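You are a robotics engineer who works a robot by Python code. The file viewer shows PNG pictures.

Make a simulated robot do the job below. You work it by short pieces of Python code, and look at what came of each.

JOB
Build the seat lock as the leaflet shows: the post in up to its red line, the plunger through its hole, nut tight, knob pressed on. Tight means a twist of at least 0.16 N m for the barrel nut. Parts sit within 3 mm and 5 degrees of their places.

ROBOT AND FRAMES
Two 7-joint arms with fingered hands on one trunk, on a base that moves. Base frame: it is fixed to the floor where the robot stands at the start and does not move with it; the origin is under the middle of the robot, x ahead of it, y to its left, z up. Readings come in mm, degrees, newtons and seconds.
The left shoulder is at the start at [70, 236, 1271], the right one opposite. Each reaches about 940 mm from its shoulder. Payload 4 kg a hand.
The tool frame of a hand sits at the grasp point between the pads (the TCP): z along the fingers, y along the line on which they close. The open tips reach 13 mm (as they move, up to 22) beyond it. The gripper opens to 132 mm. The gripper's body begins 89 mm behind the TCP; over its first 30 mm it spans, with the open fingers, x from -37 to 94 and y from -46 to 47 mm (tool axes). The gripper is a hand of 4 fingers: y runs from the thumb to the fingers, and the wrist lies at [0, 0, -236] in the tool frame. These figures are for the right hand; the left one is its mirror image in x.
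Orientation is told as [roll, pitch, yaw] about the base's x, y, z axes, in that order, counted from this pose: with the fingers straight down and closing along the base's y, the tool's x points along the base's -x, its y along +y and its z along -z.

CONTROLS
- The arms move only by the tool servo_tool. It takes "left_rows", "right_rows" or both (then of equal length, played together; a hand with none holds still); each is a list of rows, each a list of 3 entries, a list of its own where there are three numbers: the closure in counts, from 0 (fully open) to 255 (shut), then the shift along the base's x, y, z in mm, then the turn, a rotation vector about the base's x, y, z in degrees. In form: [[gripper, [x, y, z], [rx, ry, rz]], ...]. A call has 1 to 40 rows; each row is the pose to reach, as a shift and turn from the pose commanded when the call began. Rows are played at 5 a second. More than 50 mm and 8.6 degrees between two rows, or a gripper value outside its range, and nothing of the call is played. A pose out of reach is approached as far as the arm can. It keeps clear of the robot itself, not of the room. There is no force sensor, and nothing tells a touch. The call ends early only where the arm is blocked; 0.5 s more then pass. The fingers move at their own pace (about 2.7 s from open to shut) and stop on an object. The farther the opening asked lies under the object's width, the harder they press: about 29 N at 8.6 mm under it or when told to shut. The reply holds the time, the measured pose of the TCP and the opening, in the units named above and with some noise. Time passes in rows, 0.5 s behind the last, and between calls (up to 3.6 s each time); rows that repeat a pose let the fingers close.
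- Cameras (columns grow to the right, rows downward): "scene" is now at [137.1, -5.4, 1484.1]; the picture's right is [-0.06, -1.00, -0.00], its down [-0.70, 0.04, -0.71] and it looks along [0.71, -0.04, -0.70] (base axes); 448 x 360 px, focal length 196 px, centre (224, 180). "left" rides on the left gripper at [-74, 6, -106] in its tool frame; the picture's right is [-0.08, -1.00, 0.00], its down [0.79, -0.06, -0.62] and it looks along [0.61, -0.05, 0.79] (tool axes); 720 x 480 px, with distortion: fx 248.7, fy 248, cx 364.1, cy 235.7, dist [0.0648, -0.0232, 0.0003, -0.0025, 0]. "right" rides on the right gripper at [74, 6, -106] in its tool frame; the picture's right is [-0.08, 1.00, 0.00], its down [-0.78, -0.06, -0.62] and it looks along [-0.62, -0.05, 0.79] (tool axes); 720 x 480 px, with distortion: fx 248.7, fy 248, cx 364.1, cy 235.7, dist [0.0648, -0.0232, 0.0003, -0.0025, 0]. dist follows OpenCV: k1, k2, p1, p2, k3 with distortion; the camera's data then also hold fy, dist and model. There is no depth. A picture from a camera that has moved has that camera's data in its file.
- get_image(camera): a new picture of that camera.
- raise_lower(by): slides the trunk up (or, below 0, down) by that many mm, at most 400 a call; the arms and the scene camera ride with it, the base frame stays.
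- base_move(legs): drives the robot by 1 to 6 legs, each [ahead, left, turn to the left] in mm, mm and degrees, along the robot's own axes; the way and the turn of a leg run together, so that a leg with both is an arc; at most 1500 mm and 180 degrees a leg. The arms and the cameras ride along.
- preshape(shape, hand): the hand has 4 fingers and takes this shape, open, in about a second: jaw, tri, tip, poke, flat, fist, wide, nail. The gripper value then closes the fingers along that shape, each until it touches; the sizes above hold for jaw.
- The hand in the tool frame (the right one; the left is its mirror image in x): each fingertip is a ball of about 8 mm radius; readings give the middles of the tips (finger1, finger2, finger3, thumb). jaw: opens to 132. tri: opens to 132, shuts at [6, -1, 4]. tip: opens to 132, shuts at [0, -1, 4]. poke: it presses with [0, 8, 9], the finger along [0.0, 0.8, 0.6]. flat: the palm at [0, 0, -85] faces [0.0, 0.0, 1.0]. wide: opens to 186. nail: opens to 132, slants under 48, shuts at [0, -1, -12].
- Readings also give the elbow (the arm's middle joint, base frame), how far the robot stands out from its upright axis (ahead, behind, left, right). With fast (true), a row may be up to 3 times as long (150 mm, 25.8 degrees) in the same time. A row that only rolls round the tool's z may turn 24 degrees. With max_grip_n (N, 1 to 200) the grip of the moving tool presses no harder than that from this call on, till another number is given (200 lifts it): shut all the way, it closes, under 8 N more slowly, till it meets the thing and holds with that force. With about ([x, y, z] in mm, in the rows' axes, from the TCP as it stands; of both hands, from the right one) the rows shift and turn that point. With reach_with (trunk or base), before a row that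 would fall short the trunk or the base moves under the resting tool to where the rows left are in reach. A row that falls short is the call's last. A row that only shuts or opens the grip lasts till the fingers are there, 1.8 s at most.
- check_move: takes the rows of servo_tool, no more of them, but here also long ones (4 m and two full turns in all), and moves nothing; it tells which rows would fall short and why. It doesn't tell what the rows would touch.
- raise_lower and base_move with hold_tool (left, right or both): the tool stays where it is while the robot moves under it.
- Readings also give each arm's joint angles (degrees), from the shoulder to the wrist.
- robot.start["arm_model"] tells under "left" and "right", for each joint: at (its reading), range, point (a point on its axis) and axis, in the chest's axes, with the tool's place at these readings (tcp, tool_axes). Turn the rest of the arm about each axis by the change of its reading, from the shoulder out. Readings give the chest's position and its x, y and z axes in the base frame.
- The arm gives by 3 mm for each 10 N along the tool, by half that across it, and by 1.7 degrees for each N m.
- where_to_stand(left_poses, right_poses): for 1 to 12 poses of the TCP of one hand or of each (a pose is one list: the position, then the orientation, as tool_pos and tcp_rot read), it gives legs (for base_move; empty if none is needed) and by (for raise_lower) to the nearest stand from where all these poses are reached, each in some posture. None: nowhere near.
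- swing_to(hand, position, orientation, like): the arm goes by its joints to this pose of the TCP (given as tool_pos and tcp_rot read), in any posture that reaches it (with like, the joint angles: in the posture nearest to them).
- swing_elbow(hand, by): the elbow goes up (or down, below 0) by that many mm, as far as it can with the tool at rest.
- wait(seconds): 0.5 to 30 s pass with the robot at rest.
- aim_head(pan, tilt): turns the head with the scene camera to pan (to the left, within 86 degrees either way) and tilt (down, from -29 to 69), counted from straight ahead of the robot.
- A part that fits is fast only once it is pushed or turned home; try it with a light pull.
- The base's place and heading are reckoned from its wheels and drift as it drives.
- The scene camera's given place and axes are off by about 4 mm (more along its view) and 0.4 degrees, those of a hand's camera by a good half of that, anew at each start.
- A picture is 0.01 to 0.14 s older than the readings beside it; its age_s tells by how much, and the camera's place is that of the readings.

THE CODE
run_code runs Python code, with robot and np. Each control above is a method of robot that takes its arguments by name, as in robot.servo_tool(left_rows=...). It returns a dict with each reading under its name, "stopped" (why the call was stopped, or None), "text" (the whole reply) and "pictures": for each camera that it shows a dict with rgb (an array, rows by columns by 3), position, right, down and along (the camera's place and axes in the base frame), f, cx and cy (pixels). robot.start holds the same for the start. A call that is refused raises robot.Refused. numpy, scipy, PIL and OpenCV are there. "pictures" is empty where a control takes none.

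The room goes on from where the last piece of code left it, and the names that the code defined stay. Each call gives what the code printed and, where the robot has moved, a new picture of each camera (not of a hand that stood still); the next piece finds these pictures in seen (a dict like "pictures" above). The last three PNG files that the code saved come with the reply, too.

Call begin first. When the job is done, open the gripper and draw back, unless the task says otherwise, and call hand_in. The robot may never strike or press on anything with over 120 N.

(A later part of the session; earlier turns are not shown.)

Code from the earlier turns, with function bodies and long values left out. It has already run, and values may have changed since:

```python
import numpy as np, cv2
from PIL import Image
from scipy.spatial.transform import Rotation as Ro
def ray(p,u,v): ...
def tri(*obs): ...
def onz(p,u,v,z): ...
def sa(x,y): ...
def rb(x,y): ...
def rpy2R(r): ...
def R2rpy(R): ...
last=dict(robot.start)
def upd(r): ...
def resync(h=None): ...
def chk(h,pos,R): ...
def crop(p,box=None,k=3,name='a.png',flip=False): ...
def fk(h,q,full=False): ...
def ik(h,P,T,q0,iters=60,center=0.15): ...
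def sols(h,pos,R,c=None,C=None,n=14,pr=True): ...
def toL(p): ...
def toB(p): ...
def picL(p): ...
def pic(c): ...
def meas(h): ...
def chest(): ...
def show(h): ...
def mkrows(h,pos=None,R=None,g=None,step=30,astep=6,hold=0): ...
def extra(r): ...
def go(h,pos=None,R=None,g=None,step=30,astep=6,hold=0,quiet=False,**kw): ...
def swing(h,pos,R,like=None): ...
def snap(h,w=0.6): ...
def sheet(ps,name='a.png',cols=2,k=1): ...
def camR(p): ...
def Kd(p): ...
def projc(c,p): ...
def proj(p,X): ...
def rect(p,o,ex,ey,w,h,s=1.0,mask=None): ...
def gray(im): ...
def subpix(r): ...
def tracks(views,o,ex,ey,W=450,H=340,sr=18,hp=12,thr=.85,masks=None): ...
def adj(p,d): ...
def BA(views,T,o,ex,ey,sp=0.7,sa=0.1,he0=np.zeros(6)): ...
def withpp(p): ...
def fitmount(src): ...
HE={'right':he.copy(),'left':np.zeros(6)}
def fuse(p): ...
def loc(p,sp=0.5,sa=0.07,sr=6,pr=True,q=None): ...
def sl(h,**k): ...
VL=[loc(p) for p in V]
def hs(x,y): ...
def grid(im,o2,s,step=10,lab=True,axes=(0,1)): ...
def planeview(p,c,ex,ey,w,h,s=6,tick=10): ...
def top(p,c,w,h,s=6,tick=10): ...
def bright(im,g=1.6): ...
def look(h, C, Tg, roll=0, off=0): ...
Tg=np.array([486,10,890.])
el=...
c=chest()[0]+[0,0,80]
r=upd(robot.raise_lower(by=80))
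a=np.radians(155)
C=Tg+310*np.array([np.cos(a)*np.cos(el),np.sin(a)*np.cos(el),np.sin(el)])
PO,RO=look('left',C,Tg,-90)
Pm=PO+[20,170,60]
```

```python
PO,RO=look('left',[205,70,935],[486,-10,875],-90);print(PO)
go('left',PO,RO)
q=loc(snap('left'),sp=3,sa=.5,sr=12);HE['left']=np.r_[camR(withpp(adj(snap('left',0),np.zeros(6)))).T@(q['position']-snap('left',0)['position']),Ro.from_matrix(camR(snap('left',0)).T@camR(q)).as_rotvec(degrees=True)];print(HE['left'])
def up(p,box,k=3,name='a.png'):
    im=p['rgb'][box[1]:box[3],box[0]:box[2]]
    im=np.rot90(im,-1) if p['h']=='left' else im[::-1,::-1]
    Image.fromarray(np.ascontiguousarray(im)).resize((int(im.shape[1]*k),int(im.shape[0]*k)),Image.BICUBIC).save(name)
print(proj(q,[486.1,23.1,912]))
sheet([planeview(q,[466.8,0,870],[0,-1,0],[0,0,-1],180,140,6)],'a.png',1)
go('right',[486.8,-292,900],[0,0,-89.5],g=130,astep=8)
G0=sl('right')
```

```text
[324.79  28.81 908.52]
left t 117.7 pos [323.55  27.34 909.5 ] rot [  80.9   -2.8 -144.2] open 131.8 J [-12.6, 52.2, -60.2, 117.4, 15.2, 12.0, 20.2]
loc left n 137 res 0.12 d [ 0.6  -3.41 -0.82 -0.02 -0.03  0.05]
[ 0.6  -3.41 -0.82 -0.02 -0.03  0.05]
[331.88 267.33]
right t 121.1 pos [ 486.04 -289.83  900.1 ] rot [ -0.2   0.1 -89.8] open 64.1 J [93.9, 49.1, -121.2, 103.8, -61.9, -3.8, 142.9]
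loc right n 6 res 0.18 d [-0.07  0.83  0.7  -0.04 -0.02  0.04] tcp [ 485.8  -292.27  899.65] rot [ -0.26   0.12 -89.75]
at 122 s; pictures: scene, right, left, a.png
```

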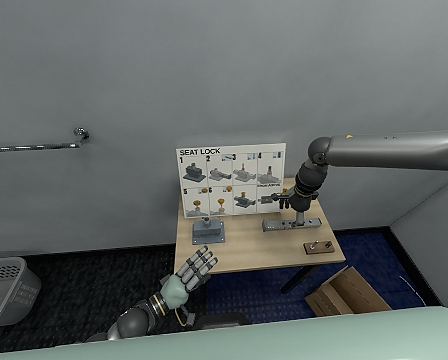

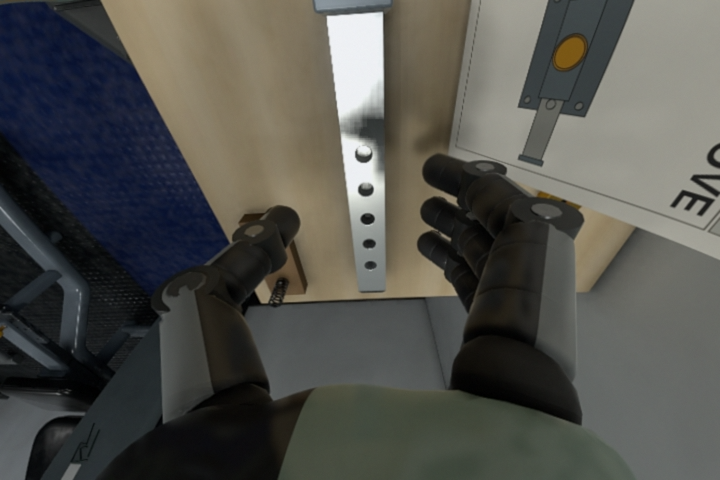

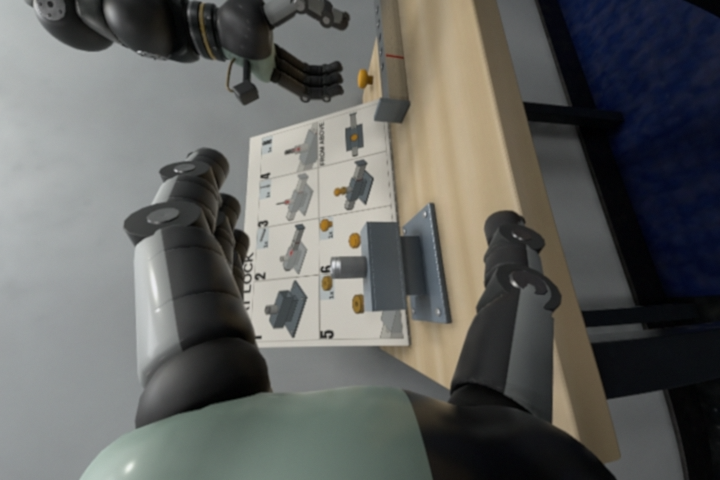

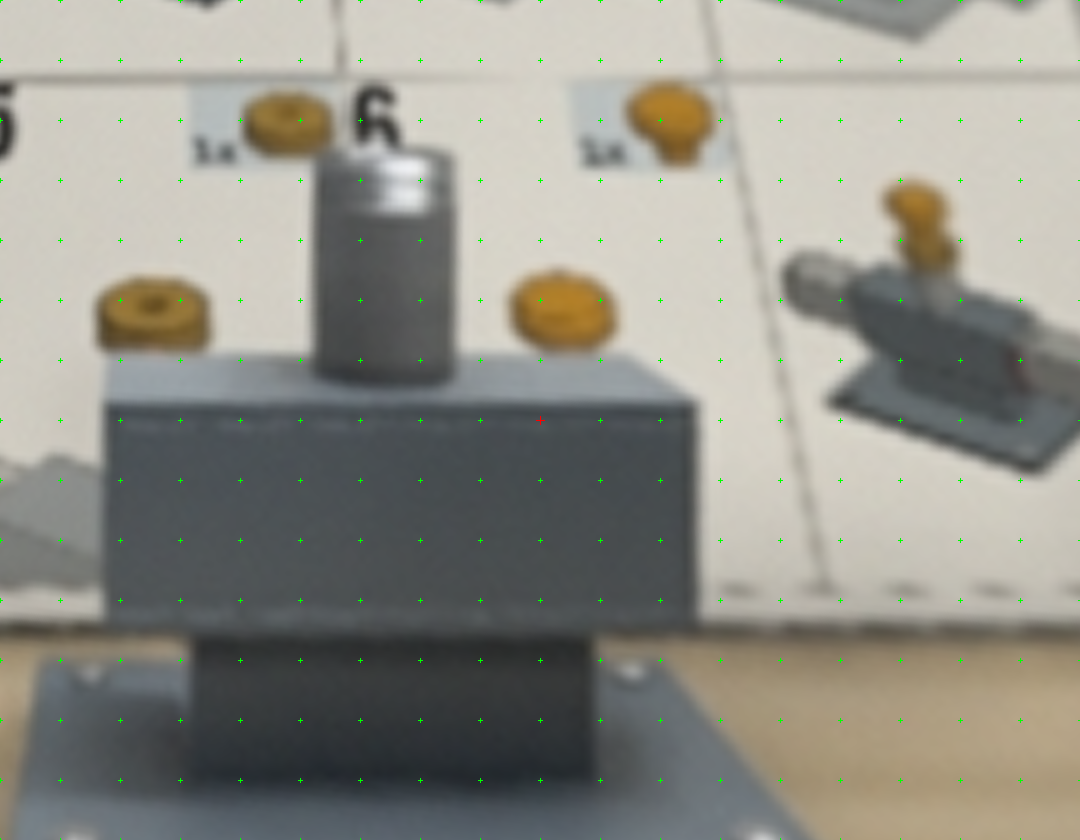

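```python
go('right',[488.6,-298,850],[0,0,-90.7],g=150,step=20)
go('right',[488.6,-298,818.5],step=10)
G1=sl('right')
go('right',g=255,hold=2)
print(last['right_fingertips'])
G2=sl('right')
sheet([G1,G2],'a.png',2)
```

```text
right t 122.8 pos [ 488.8  -298.65  849.7 ] rot [ -0.1   0.  -90.6] open 54.0 J [85.7, 47.6, -119.8, 97.4, -57.5, -6.9, 139.2]
right t 124.0 pos [ 488.91 -297.71  818.3 ] rot [ -0.1   0.  -90.6] open 54.1 J [81.7, 45.7, -119.9, 93.3, -54.3, -7.7, 137.3]
loc right n 0 res 0.00 d [0. 0. 0. 0. 0. 0.] tcp [ 488.96 -297.55  818.51] rot [ -0.04   0.08 -90.58]
right t 126.6 pos [ 488.91 -297.71  818.1 ] rot [  0.    0.2 -90.6] open 26.8 J [81.6, 45.8, -119.9, 93.4, -54.2, -7.9, 137.4]
[[22.7, 19.1, 5.0], [-0.1, 18.4, 5.4], [-22.3, 19.1, 4.8], [0.1, -22.3, 3.4]]
loc right n 0 res 0.00 d [0. 0. 0. 0. 0. 0.] tcp [ 489.16 -297.64  818.2 ] rot [  0.03   0.18 -90.63]
at 127 s; pictures: scene, right, a.png
```

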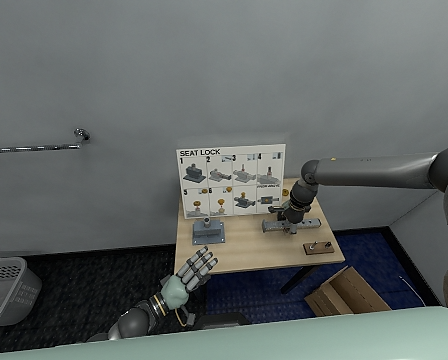

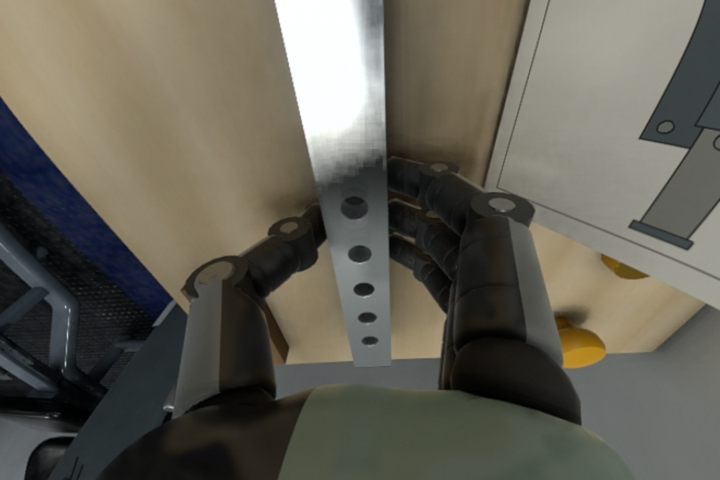

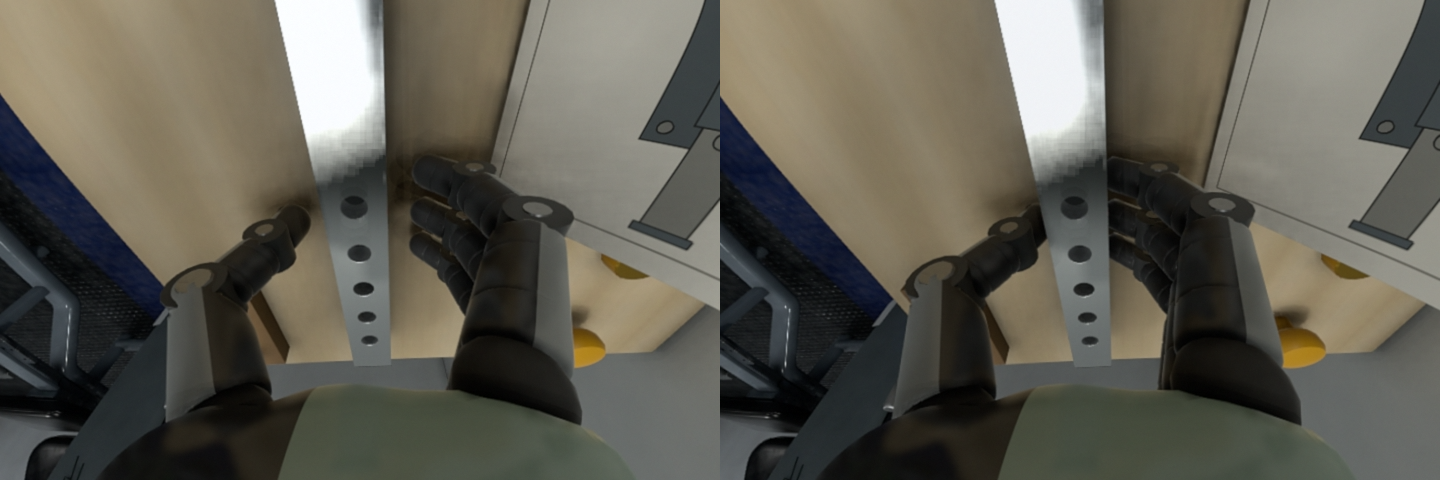

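```python
go('right',[488.6,-298,838],step=5)
G3=sl('right')
go('right',[488.6,-298,900],step=15)
G4=sl('right')
print(last['right_fingertips'])
sheet([G2['rgb'][150:390,280:440],G3['rgb'][150:390,280:440],G4['rgb'][150:390,280:440]],'a.png',3,3)
```

```text
right t 128.4 pos [ 490.73 -297.13  837.6 ] rot [ -0.1   0.3 -90.6] open 26.5 J [83.7, 47.3, -118.9, 96.0, -56.7, -7.5, 138.1]
loc right n 3 res 0.00 d [0. 0. 0. 0. 0. 0.] tcp [ 489.57 -297.76  837.31] rot [ -0.02   0.3  -90.61]
right t 130.5 pos [ 488.93 -297.3   900.6 ] rot [ -0.1   0.3 -90.6] open 26.5 J [90.4, 50.6, -117.1, 102.5, -63.5, -5.3, 141.2]
loc right n 5 res 0.00 d [0. 0. 0. 0. 0. 0.] tcp [ 488.22 -299.48  899.13] rot [ -0.04   0.25 -90.67]
[[22.7, 19.1, 5.0], [-0.1, 18.4, 5.4], [-22.3, 19.1, 4.8], [0.1, -22.3, 3.4]]
at 131 s; pictures: scene, right, a.png
```

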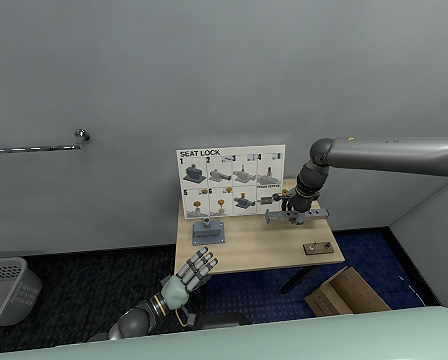

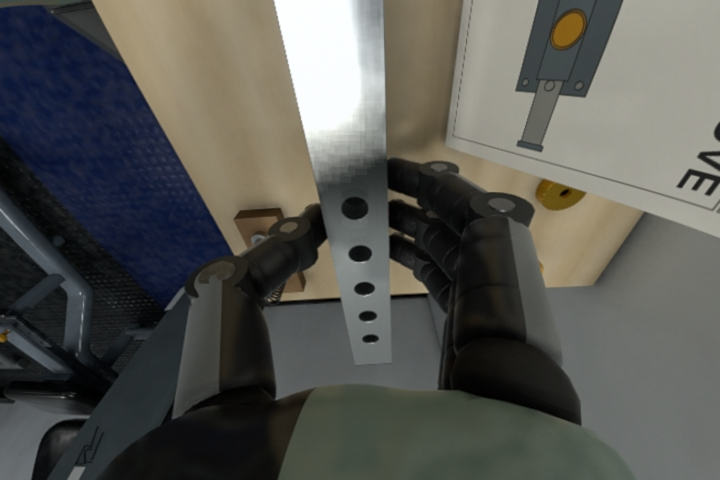

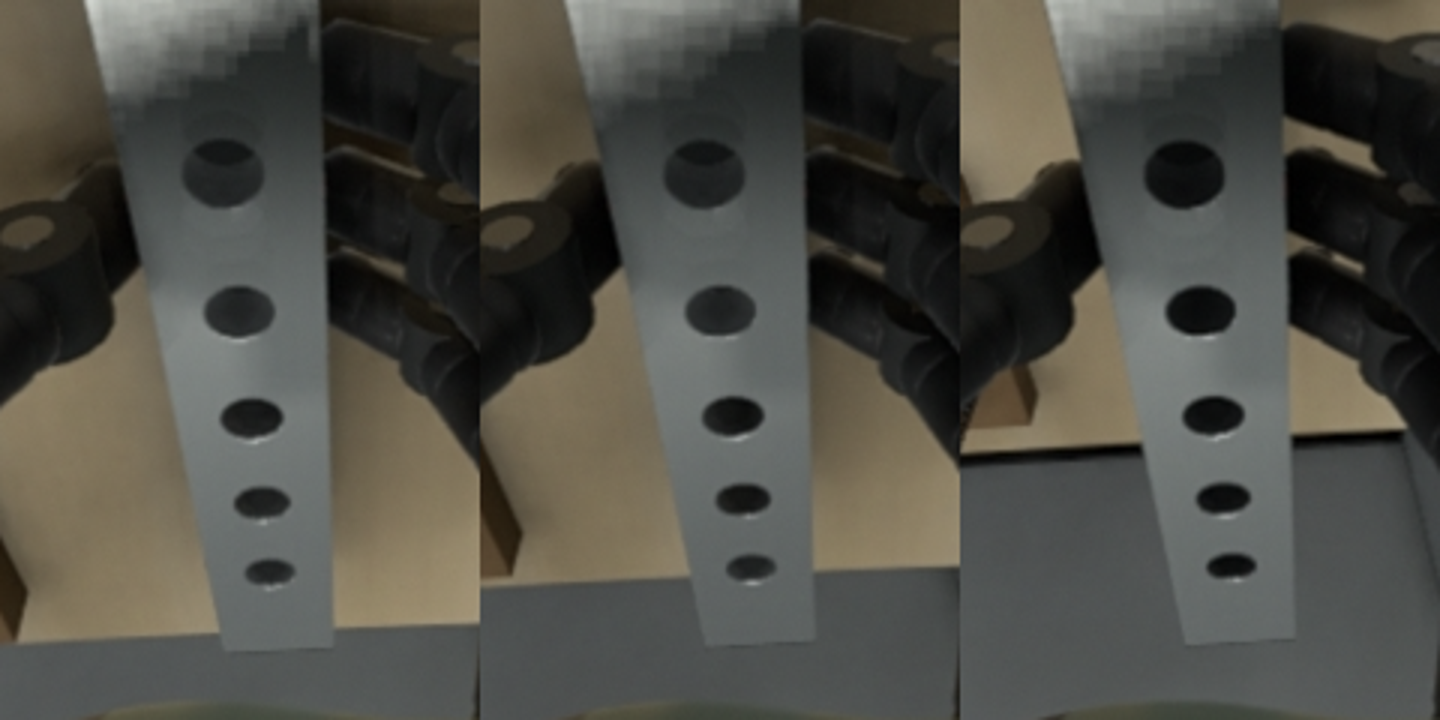

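```python
go('right',[435,-240,955],step=20)
go('right',[435,-240,955],[0,0,0],astep=6)
go('right',[440,-230,955],[0,0,90],astep=6)
go('right',[485,-185,900],step=15)
go('right',[485,-185,860],step=10)
A1=sl('right');B1=sl('left')
sheet([planeview(B1,[471,-70,860],[0,-1,0],[0,0,-1],260,100,5)],'a.png',1)
```

```text
right t 132.5 pos [ 435.67 -238.45  955.6 ] rot [  0.    0.1 -90.7] open 1.6 J [94.3, 49.8, -112.6, 119.2, -71.6, -7.0, 158.4]
right t 136.2 pos [ 435.77 -238.43  955.8 ] rot [0.  0.3 0. ] open 0.0 J [99.0, 48.2, -119.0, 119.4, -67.7, -5.3, 68.7]
right t 139.7 pos [ 439.76 -228.7   955.3 ] rot [ 0.2  0.3 89.6] open 0.0 J [103.3, 44.4, -123.9, 119.0, -64.3, -3.3, -18.6]
right t 141.6 pos [ 484.8  -184.15  900.3 ] rot [ 0.2  0.3 89.6] open 0.0 J [94.5, 33.1, -122.8, 104.3, -59.9, -3.5, -20.3]
right t 143.0 pos [ 485.3  -185.07  859.4 ] rot [ 0.2  0.3 89.6] open 0.0 J [89.7, 31.6, -124.0, 100.0, -56.6, -5.9, -22.8]
loc right n 28 res 0.11 d [ 0.51 -0.2  -0.42  0.08  0.05 -0.05] tcp [ 484.02 -186.83  859.46] rot [ 0.15  0.46 89.57]
loc left n 125 res 0.13 d [ 0.13  0.03  0.1  -0.   -0.02  0.  ]
at 145 s; pictures: scene, right, a.png
```

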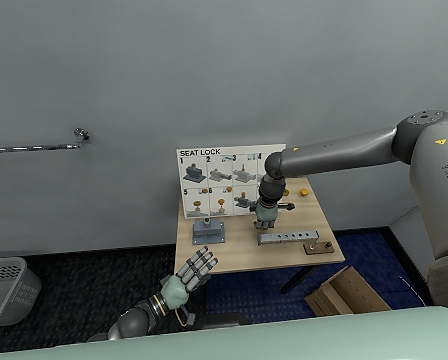

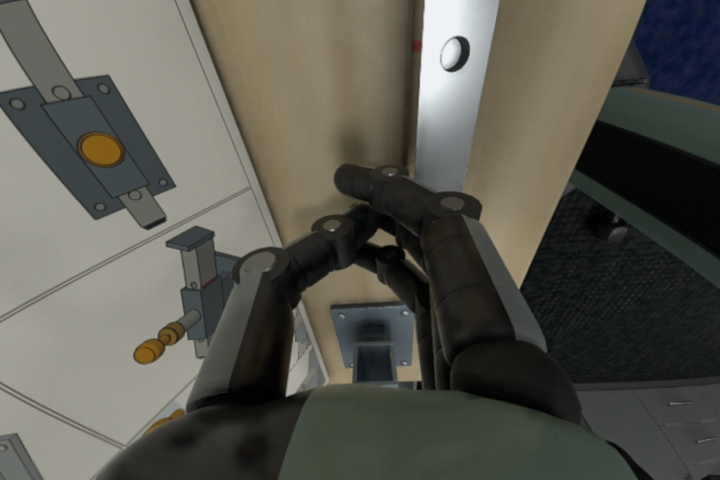

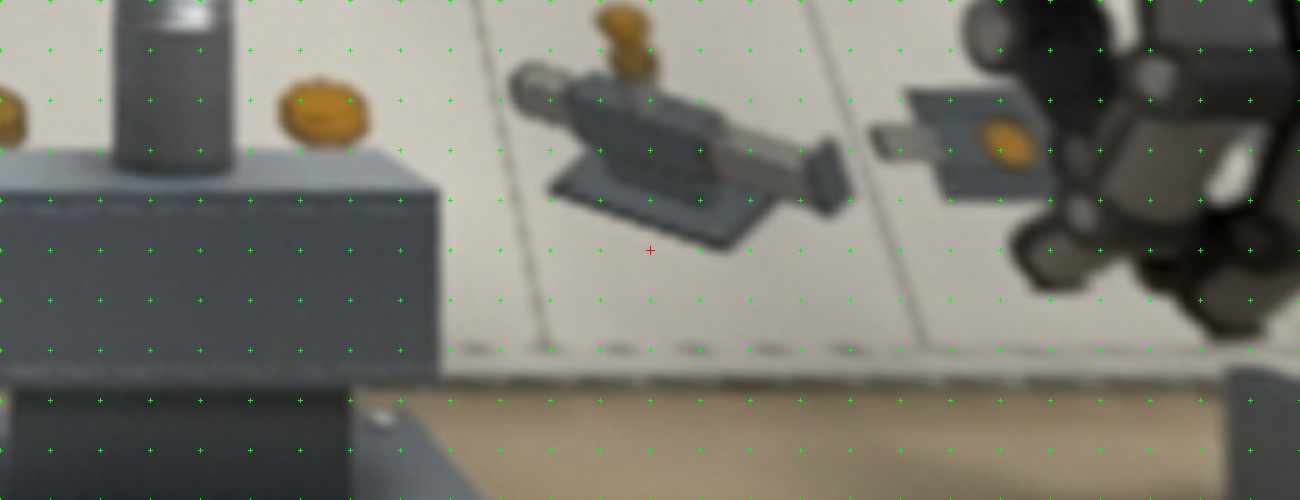

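```python
go('right',[485,-185,950],step=20)
go('right',[450,-300,950],[0,0,0],g=0,astep=8)
W1=sl('right')
go('right',[430,-330,930],[0,0,-60],astep=8)
W2=sl('right')
sheet([top(VL[0],[440,-330,829],300,200,4),top(W1,[440,-330,829],300,200,4)],'a.png',1)
crop(W1,(60,0,560,250),2.5,'b.png',True)
```

```text
right t 148.3 pos [ 484.49 -184.62  949.6 ] rot [ 0.2  0.4 89.5] open 0.0 J [99.7, 35.2, -120.2, 108.5, -64.6, -0.2, -18.3]
right t 151.2 pos [ 448.93 -298.5   950.  ] rot [ 0.3  0.4 -0.3] open 131.7 J [94.8, 56.6, -115.1, 113.8, -69.5, -5.6, 55.9]
loc right n 56 res 0.08 d [-0.94  0.25  0.3   0.07 -0.07  0.02] tcp [ 449.66 -299.67  949.33] rot [ 0.2   0.46 -0.15]
right t 154.0 pos [ 429.03 -329.43  929.6 ] rot [  0.    0.3 -60.4] open 131.7 J [90.0, 62.9, -112.4, 114.9, -69.5, -9.0, 110.6]
loc right n 7 res 0.08 d [ 0.3   0.62  0.28 -0.05 -0.    0.04] tcp [ 429.49 -330.6   929.54] rot [ -0.02   0.26 -60.27]
at 155 s; pictures: scene, right, a.png, b.png
```

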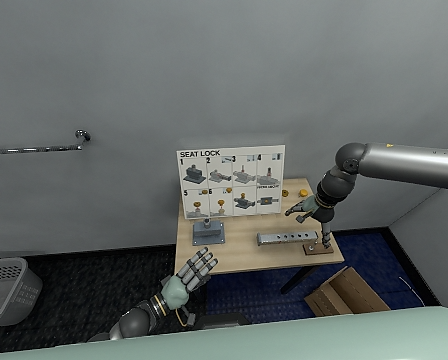

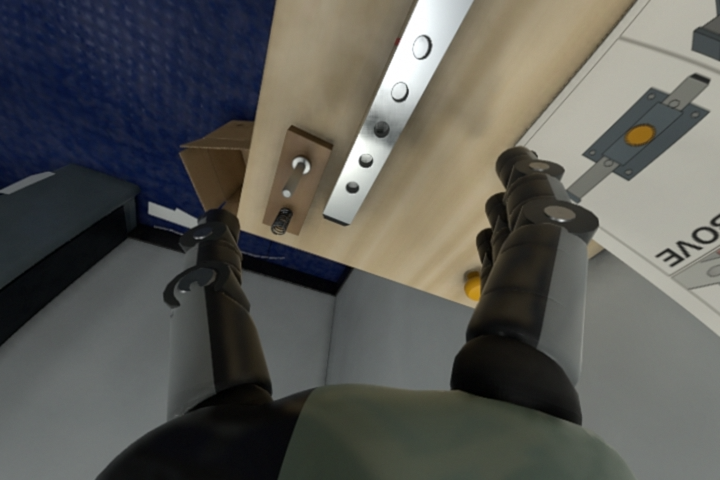

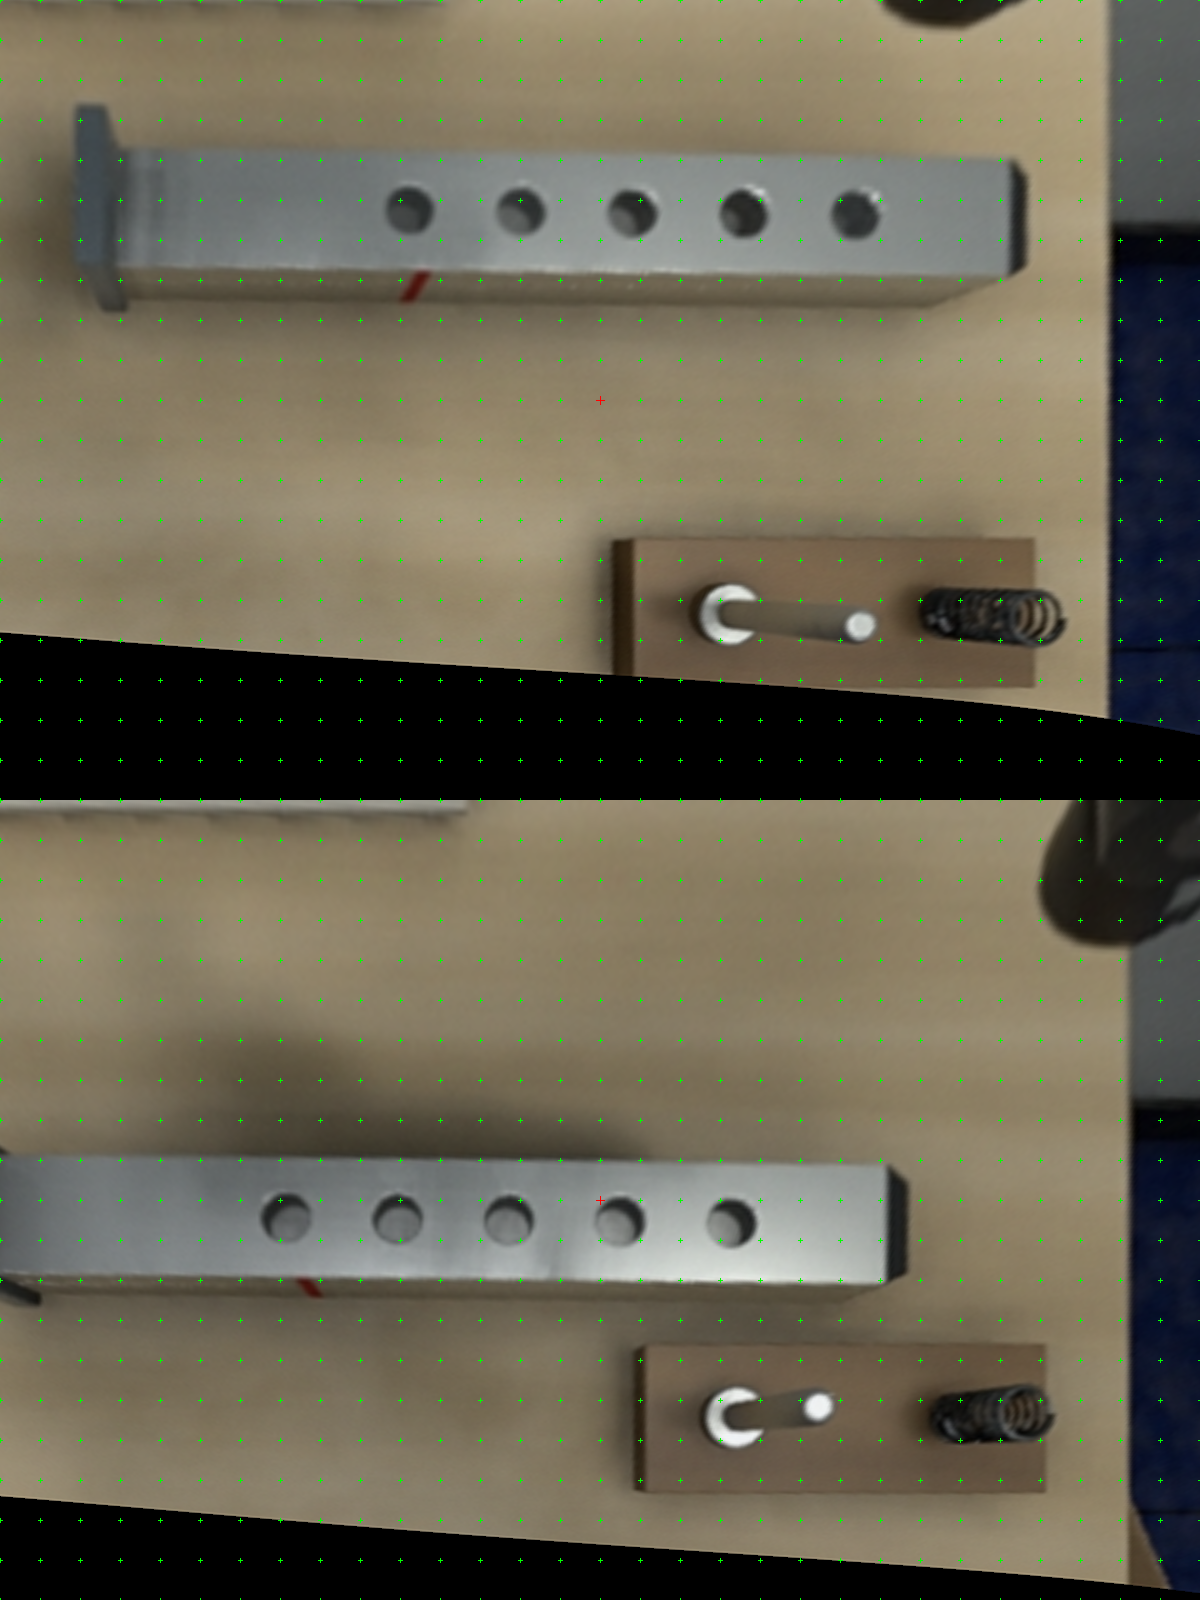

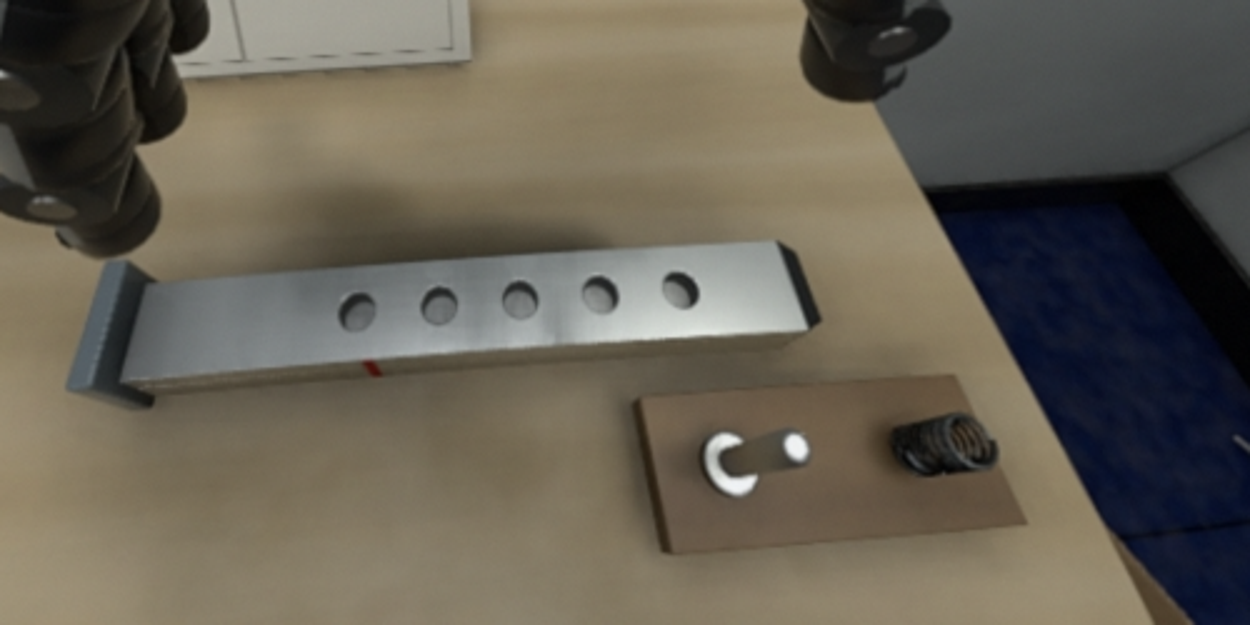

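```python
go('right',[436,-281,900],[0,0,-90.6],g=150,astep=8,step=20)
go('right',[436,-281,850],step=20)
go('right',[436,-281,815.5],step=10)
G1=sl('right')
go('right',g=255,hold=4)
print(last['right_fingertips'])
G2=sl('right')
go('right',[436,-281,830],step=4)
G3=sl('right');print(last['right_fingertips'])
upd(robot.wait(seconds=5))
G4=sl('right');print(last['right_fingertips'],last['right_opening'])
sheet([g['rgb'][150:390,280:440] for g in (G1,G2,G3,G4)],'a.png',4,2.5)
```

```text
right t 155.9 pos [ 435.78 -279.08  900.2 ] rot [ -0.2   0.1 -90.8] open 79.7 J [83.0, 54.3, -109.8, 111.8, -67.5, -13.0, 146.5]
right t 157.1 pos [ 435.25 -281.44  849.3 ] rot [ -0.2   0.1 -90.6] open 53.5 J [76.9, 52.2, -111.0, 106.1, -61.6, -15.9, 141.9]
right t 158.2 pos [ 434.87 -280.6   814.8 ] rot [ -0.1   0.1 -90.6] open 53.8 J [75.3, 50.0, -114.1, 102.4, -56.8, -16.3, 140.2]
loc right n 0 res 0.00 d [0. 0. 0. 0. 0. 0.] tcp [ 434.81 -280.61  815.23] rot [ -0.12   0.17 -90.6 ]
right t 161.3 pos [ 434.75 -280.52  814.5 ] rot [ -0.1   0.3 -90.6] open 26.2 J [75.2, 50.1, -114.1, 102.5, -56.7, -16.5, 140.2]
[[23.0, 21.2, 5.8], [0.3, 20.6, 5.0], [-23.1, 19.2, 4.5], [-0.2, -20.5, 3.3]]
loc right n 0 res 0.00 d [0. 0. 0. 0. 0. 0.] tcp [ 434.96 -280.7   814.75] rot [ -0.06   0.2  -90.59]
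right t 163.0 pos [ 434.32 -279.9   829.2 ] rot [ -0.2   0.3 -90.6] open 26.0 J [76.7, 51.1, -113.2, 104.5, -58.8, -16.0, 141.2]
loc right n 0 res 0.00 d [0. 0. 0. 0. 0. 0.] tcp [ 434.57 -280.76  828.89] rot [ -0.16   0.24 -90.69]
[[23.0, 21.2, 5.8], [0.3, 20.6, 5.0], [-23.1, 19.2, 4.5], [-0.2, -20.5, 3.3]]
loc right n 0 res 0.00 d [0. 0. 0. 0. 0. 0.] tcp [ 434.63 -280.75  828.84] rot [ -0.16   0.24 -90.69]
[[23.0, 21.2, 5.8], [0.3, 20.6, 5.0], [-23.1, 19.2, 4.5], [-0.2, -20.5, 3.3]] 26.0
at 169 s; pictures: scene, right, a.png
```

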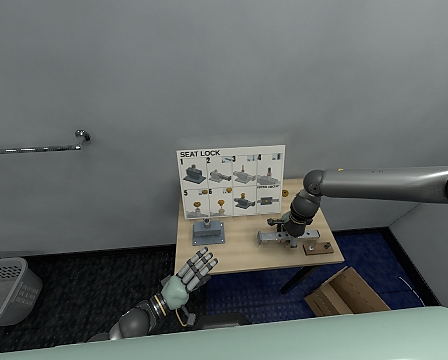

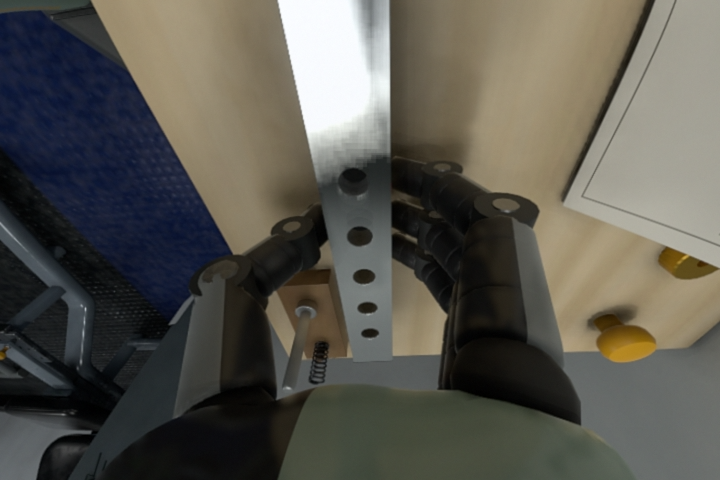

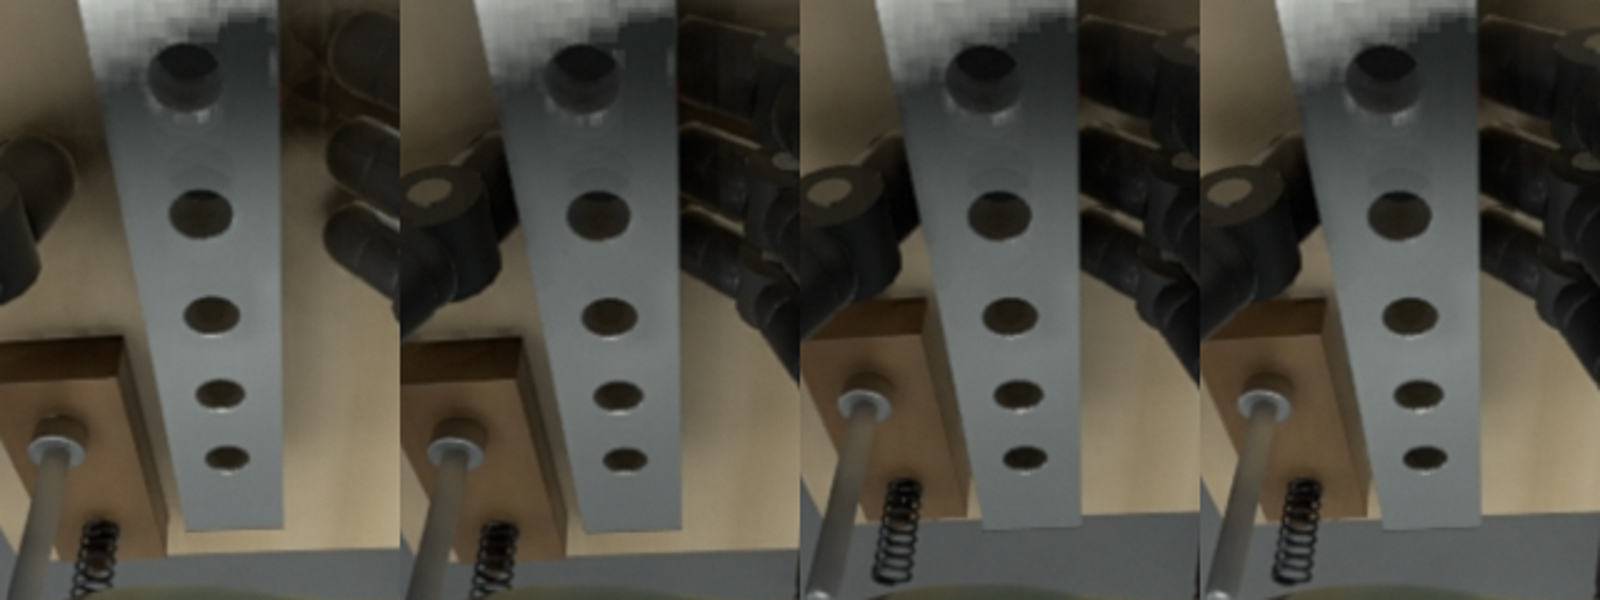

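```python
def held(lo=20): return last['right_opening']>lo
GG=[]
for p,o in [([436,-190,830],None),([420,-185,830],[0,0,-45]),([420,-185,830],[0,0,0]),([420,-185,830],[0,0,45]),([420,-185,830],[0,0,90])]:
    r=go('right',p,o,step=8,astep=3.5)
    GG.append(pic('right'))
    if r['bad'] or not held(): break
sheet([g['rgb'][150:390,280:440] for g in GG],'a.png',5,2)
```

```text
right t 172.0 pos [ 435.55 -190.46  829.4 ] rot [ -0.2   0.1 -90.6] open 26.0 J [74.6, 38.4, -111.0, 103.4, -62.4, -18.5, 153.3]
right t 175.2 pos [ 421.27 -185.68  830.  ] rot [ -0.1   0.3 -45.1] open 25.9 J [79.4, 36.8, -118.0, 106.8, -58.8, -17.4, 112.3]
right t 178.3 pos [ 420.11 -184.49  829.3 ] rot [-0.2  0.3 -0.4] open 25.9 J [83.2, 34.3, -124.3, 107.0, -54.7, -15.7, 69.7]
right t 181.4 pos [ 419.77 -184.86  829.5 ] rot [-0.1  0.2 44.7] open 25.9 J [83.4, 34.6, -124.2, 107.6, -55.0, -16.2, 25.0]
right t 184.4 pos [ 420.56 -185.21  829.1 ] rot [-0.2  0.4 89.8] open 25.9 J [83.2, 34.5, -124.3, 107.4, -54.7, -16.5, -20.3]
at 184 s; pictures: scene, right, a.png
```

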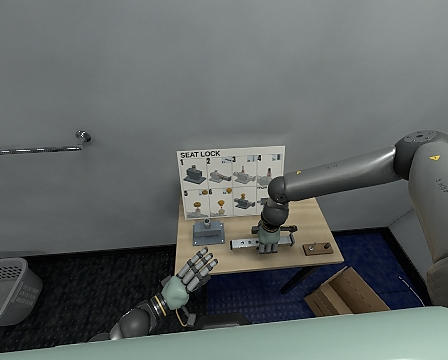

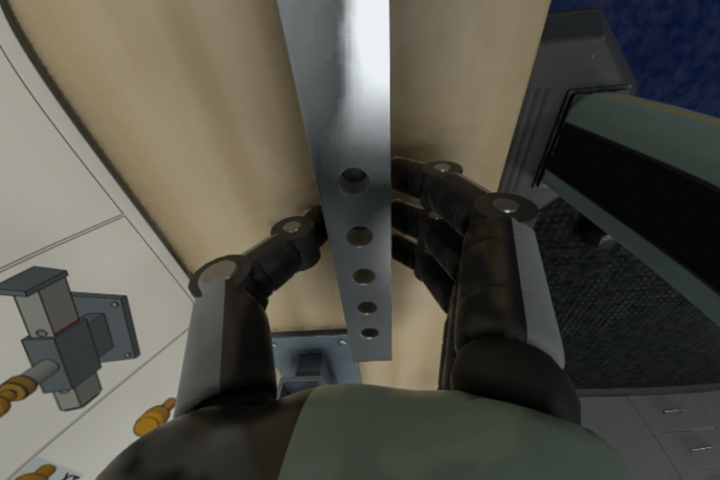

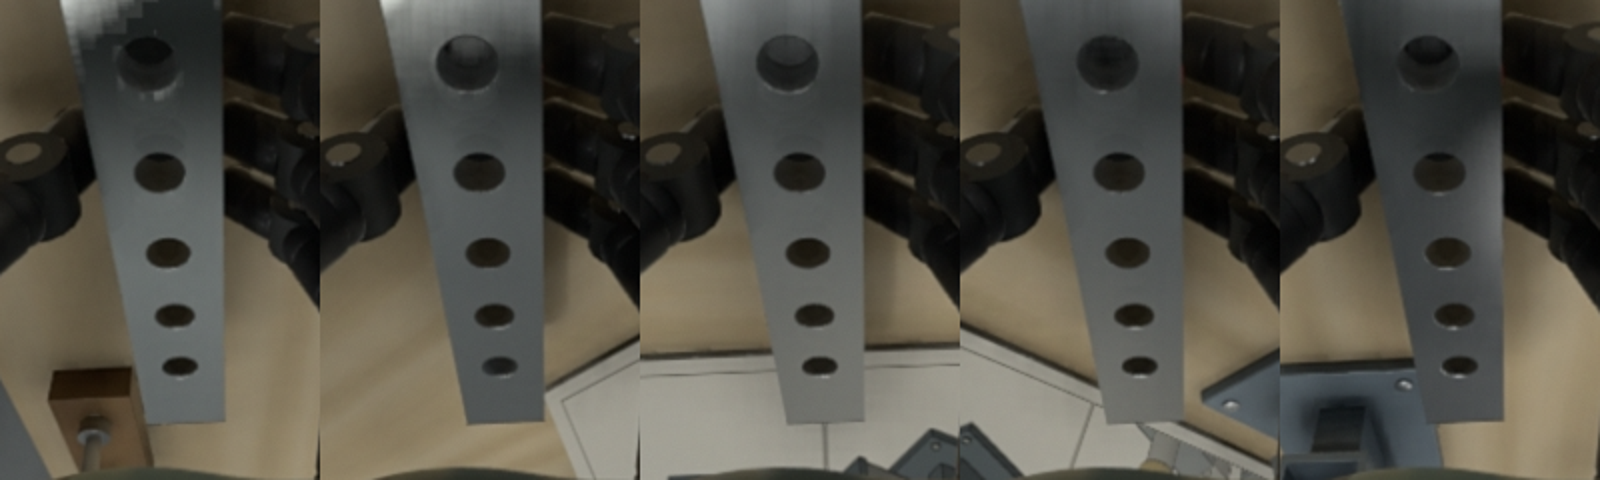

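```python
go('right',[486.5,-175,845],[0,0,90.2],step=8)
go('right',[486.5,-165,856],step=5)
A1=sl('right');B1=sl('left')
sheet([planeview(B1,[471.3,-90,854.1],[0,-1,0],[0,0,-1],260,80,6),top(A1,[486.3,-90,869.1],260,80,6)],'a.png',1)
```

```text
right t 186.7 pos [ 487.14 -172.83  846.3 ] rot [-0.3  0.2 89.7] open 25.9 J [84.9, 30.1, -121.3, 96.3, -56.9, -8.3, -24.6]
right t 187.6 pos [ 486.11 -164.98  856.3 ] rot [-0.1  0.3 89.8] open 25.9 J [85.8, 29.4, -120.3, 97.4, -58.4, -8.1, -22.8]
loc right n 33 res 0.16 d [ 0.05 -0.56  0.24  0.11  0.01  0.02] tcp [ 486.47 -165.83  855.59] rot [-0.14  0.46 89.75]
loc left n 104 res 0.12 d [ 0.07  0.01  0.11 -0.01 -0.02  0.01]
at 189 s; pictures: scene, right, a.png
```

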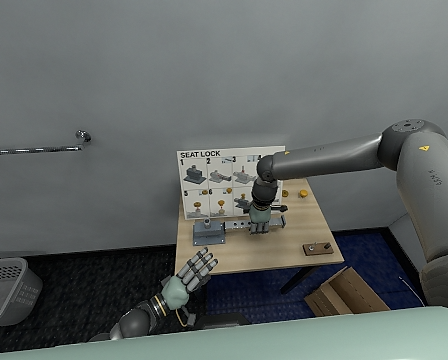

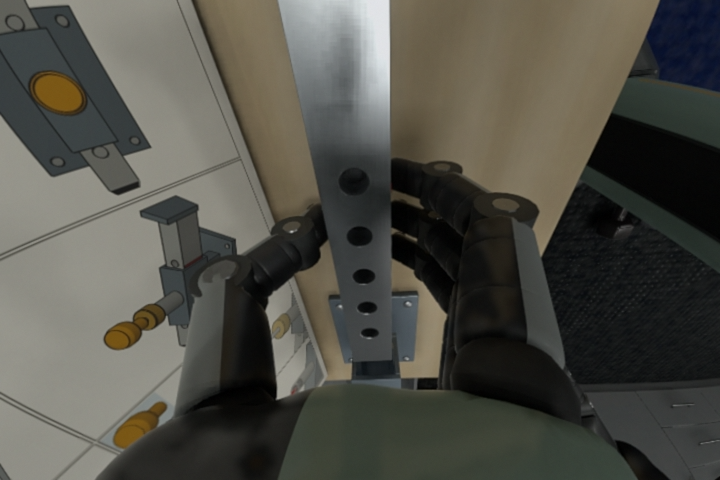

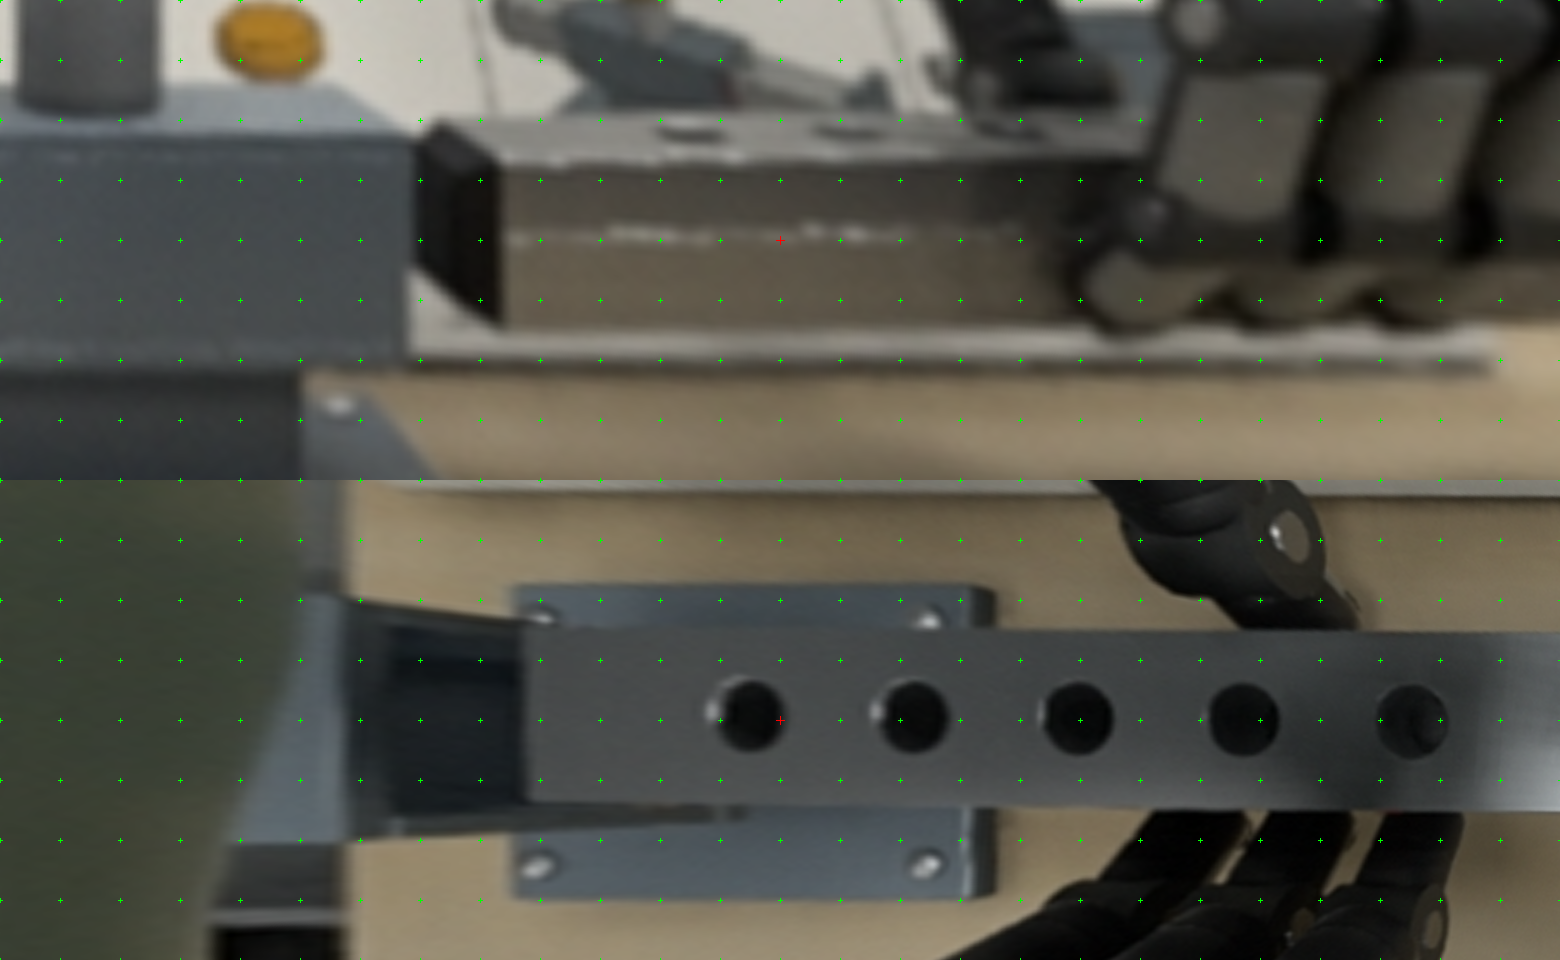

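```python
go('right',[486.3,-156,855.8],[0,-0.45,90.75],step=4)
A1=sl('right');B1=sl('left')
ims=[planeview(B1,[471.3,-70,854.1],[0,-1,0],[0,0,-1],260,60,6),top(A1,[486.3,-70,869.1],260,60,6)]
go('right',[486.3,-128,855.8],step=3)
A2=sl('right');B2=sl('left')
sheet(ims+[planeview(B2,[471.3,-70,854.1],[0,-1,0],[0,0,-1],260,60,6),top(A2,[486.3,-70,869.1],260,60,6)],'a.png',1)
```

```text
right t 189.8 pos [ 485.34 -154.92  857.  ] rot [ 0.   0.  90.6] open 25.9 J [85.6, 28.4, -120.0, 97.2, -58.5, -7.8, -23.0]
loc right n 38 res 0.16 d [ 0.17 -0.86  0.31  0.1   0.06 -0.05] tcp [ 485.48 -156.81  855.64] rot [ 0.    0.11 90.65]
loc left n 102 res 0.13 d [ 0.06 -0.04  0.04 -0.   -0.01  0.01]
right t 193.3 pos [ 486.86 -127.02  854.9 ] rot [ 0.   0.  90.7] open 25.3 J [84.7, 24.6, -118.6, 95.5, -59.6, -7.8, -20.5]
loc right n 31 res 0.19 d [ 0.64 -0.09 -0.47  0.05  0.04 -0.02] tcp [ 485.59 -128.67  855.41] rot [ 0.02  0.12 90.64]
loc left n 87 res 0.13 d [ 0.11  0.01  0.05  0.   -0.02 -0.  ]
at 195 s; pictures: scene, right, a.png
```

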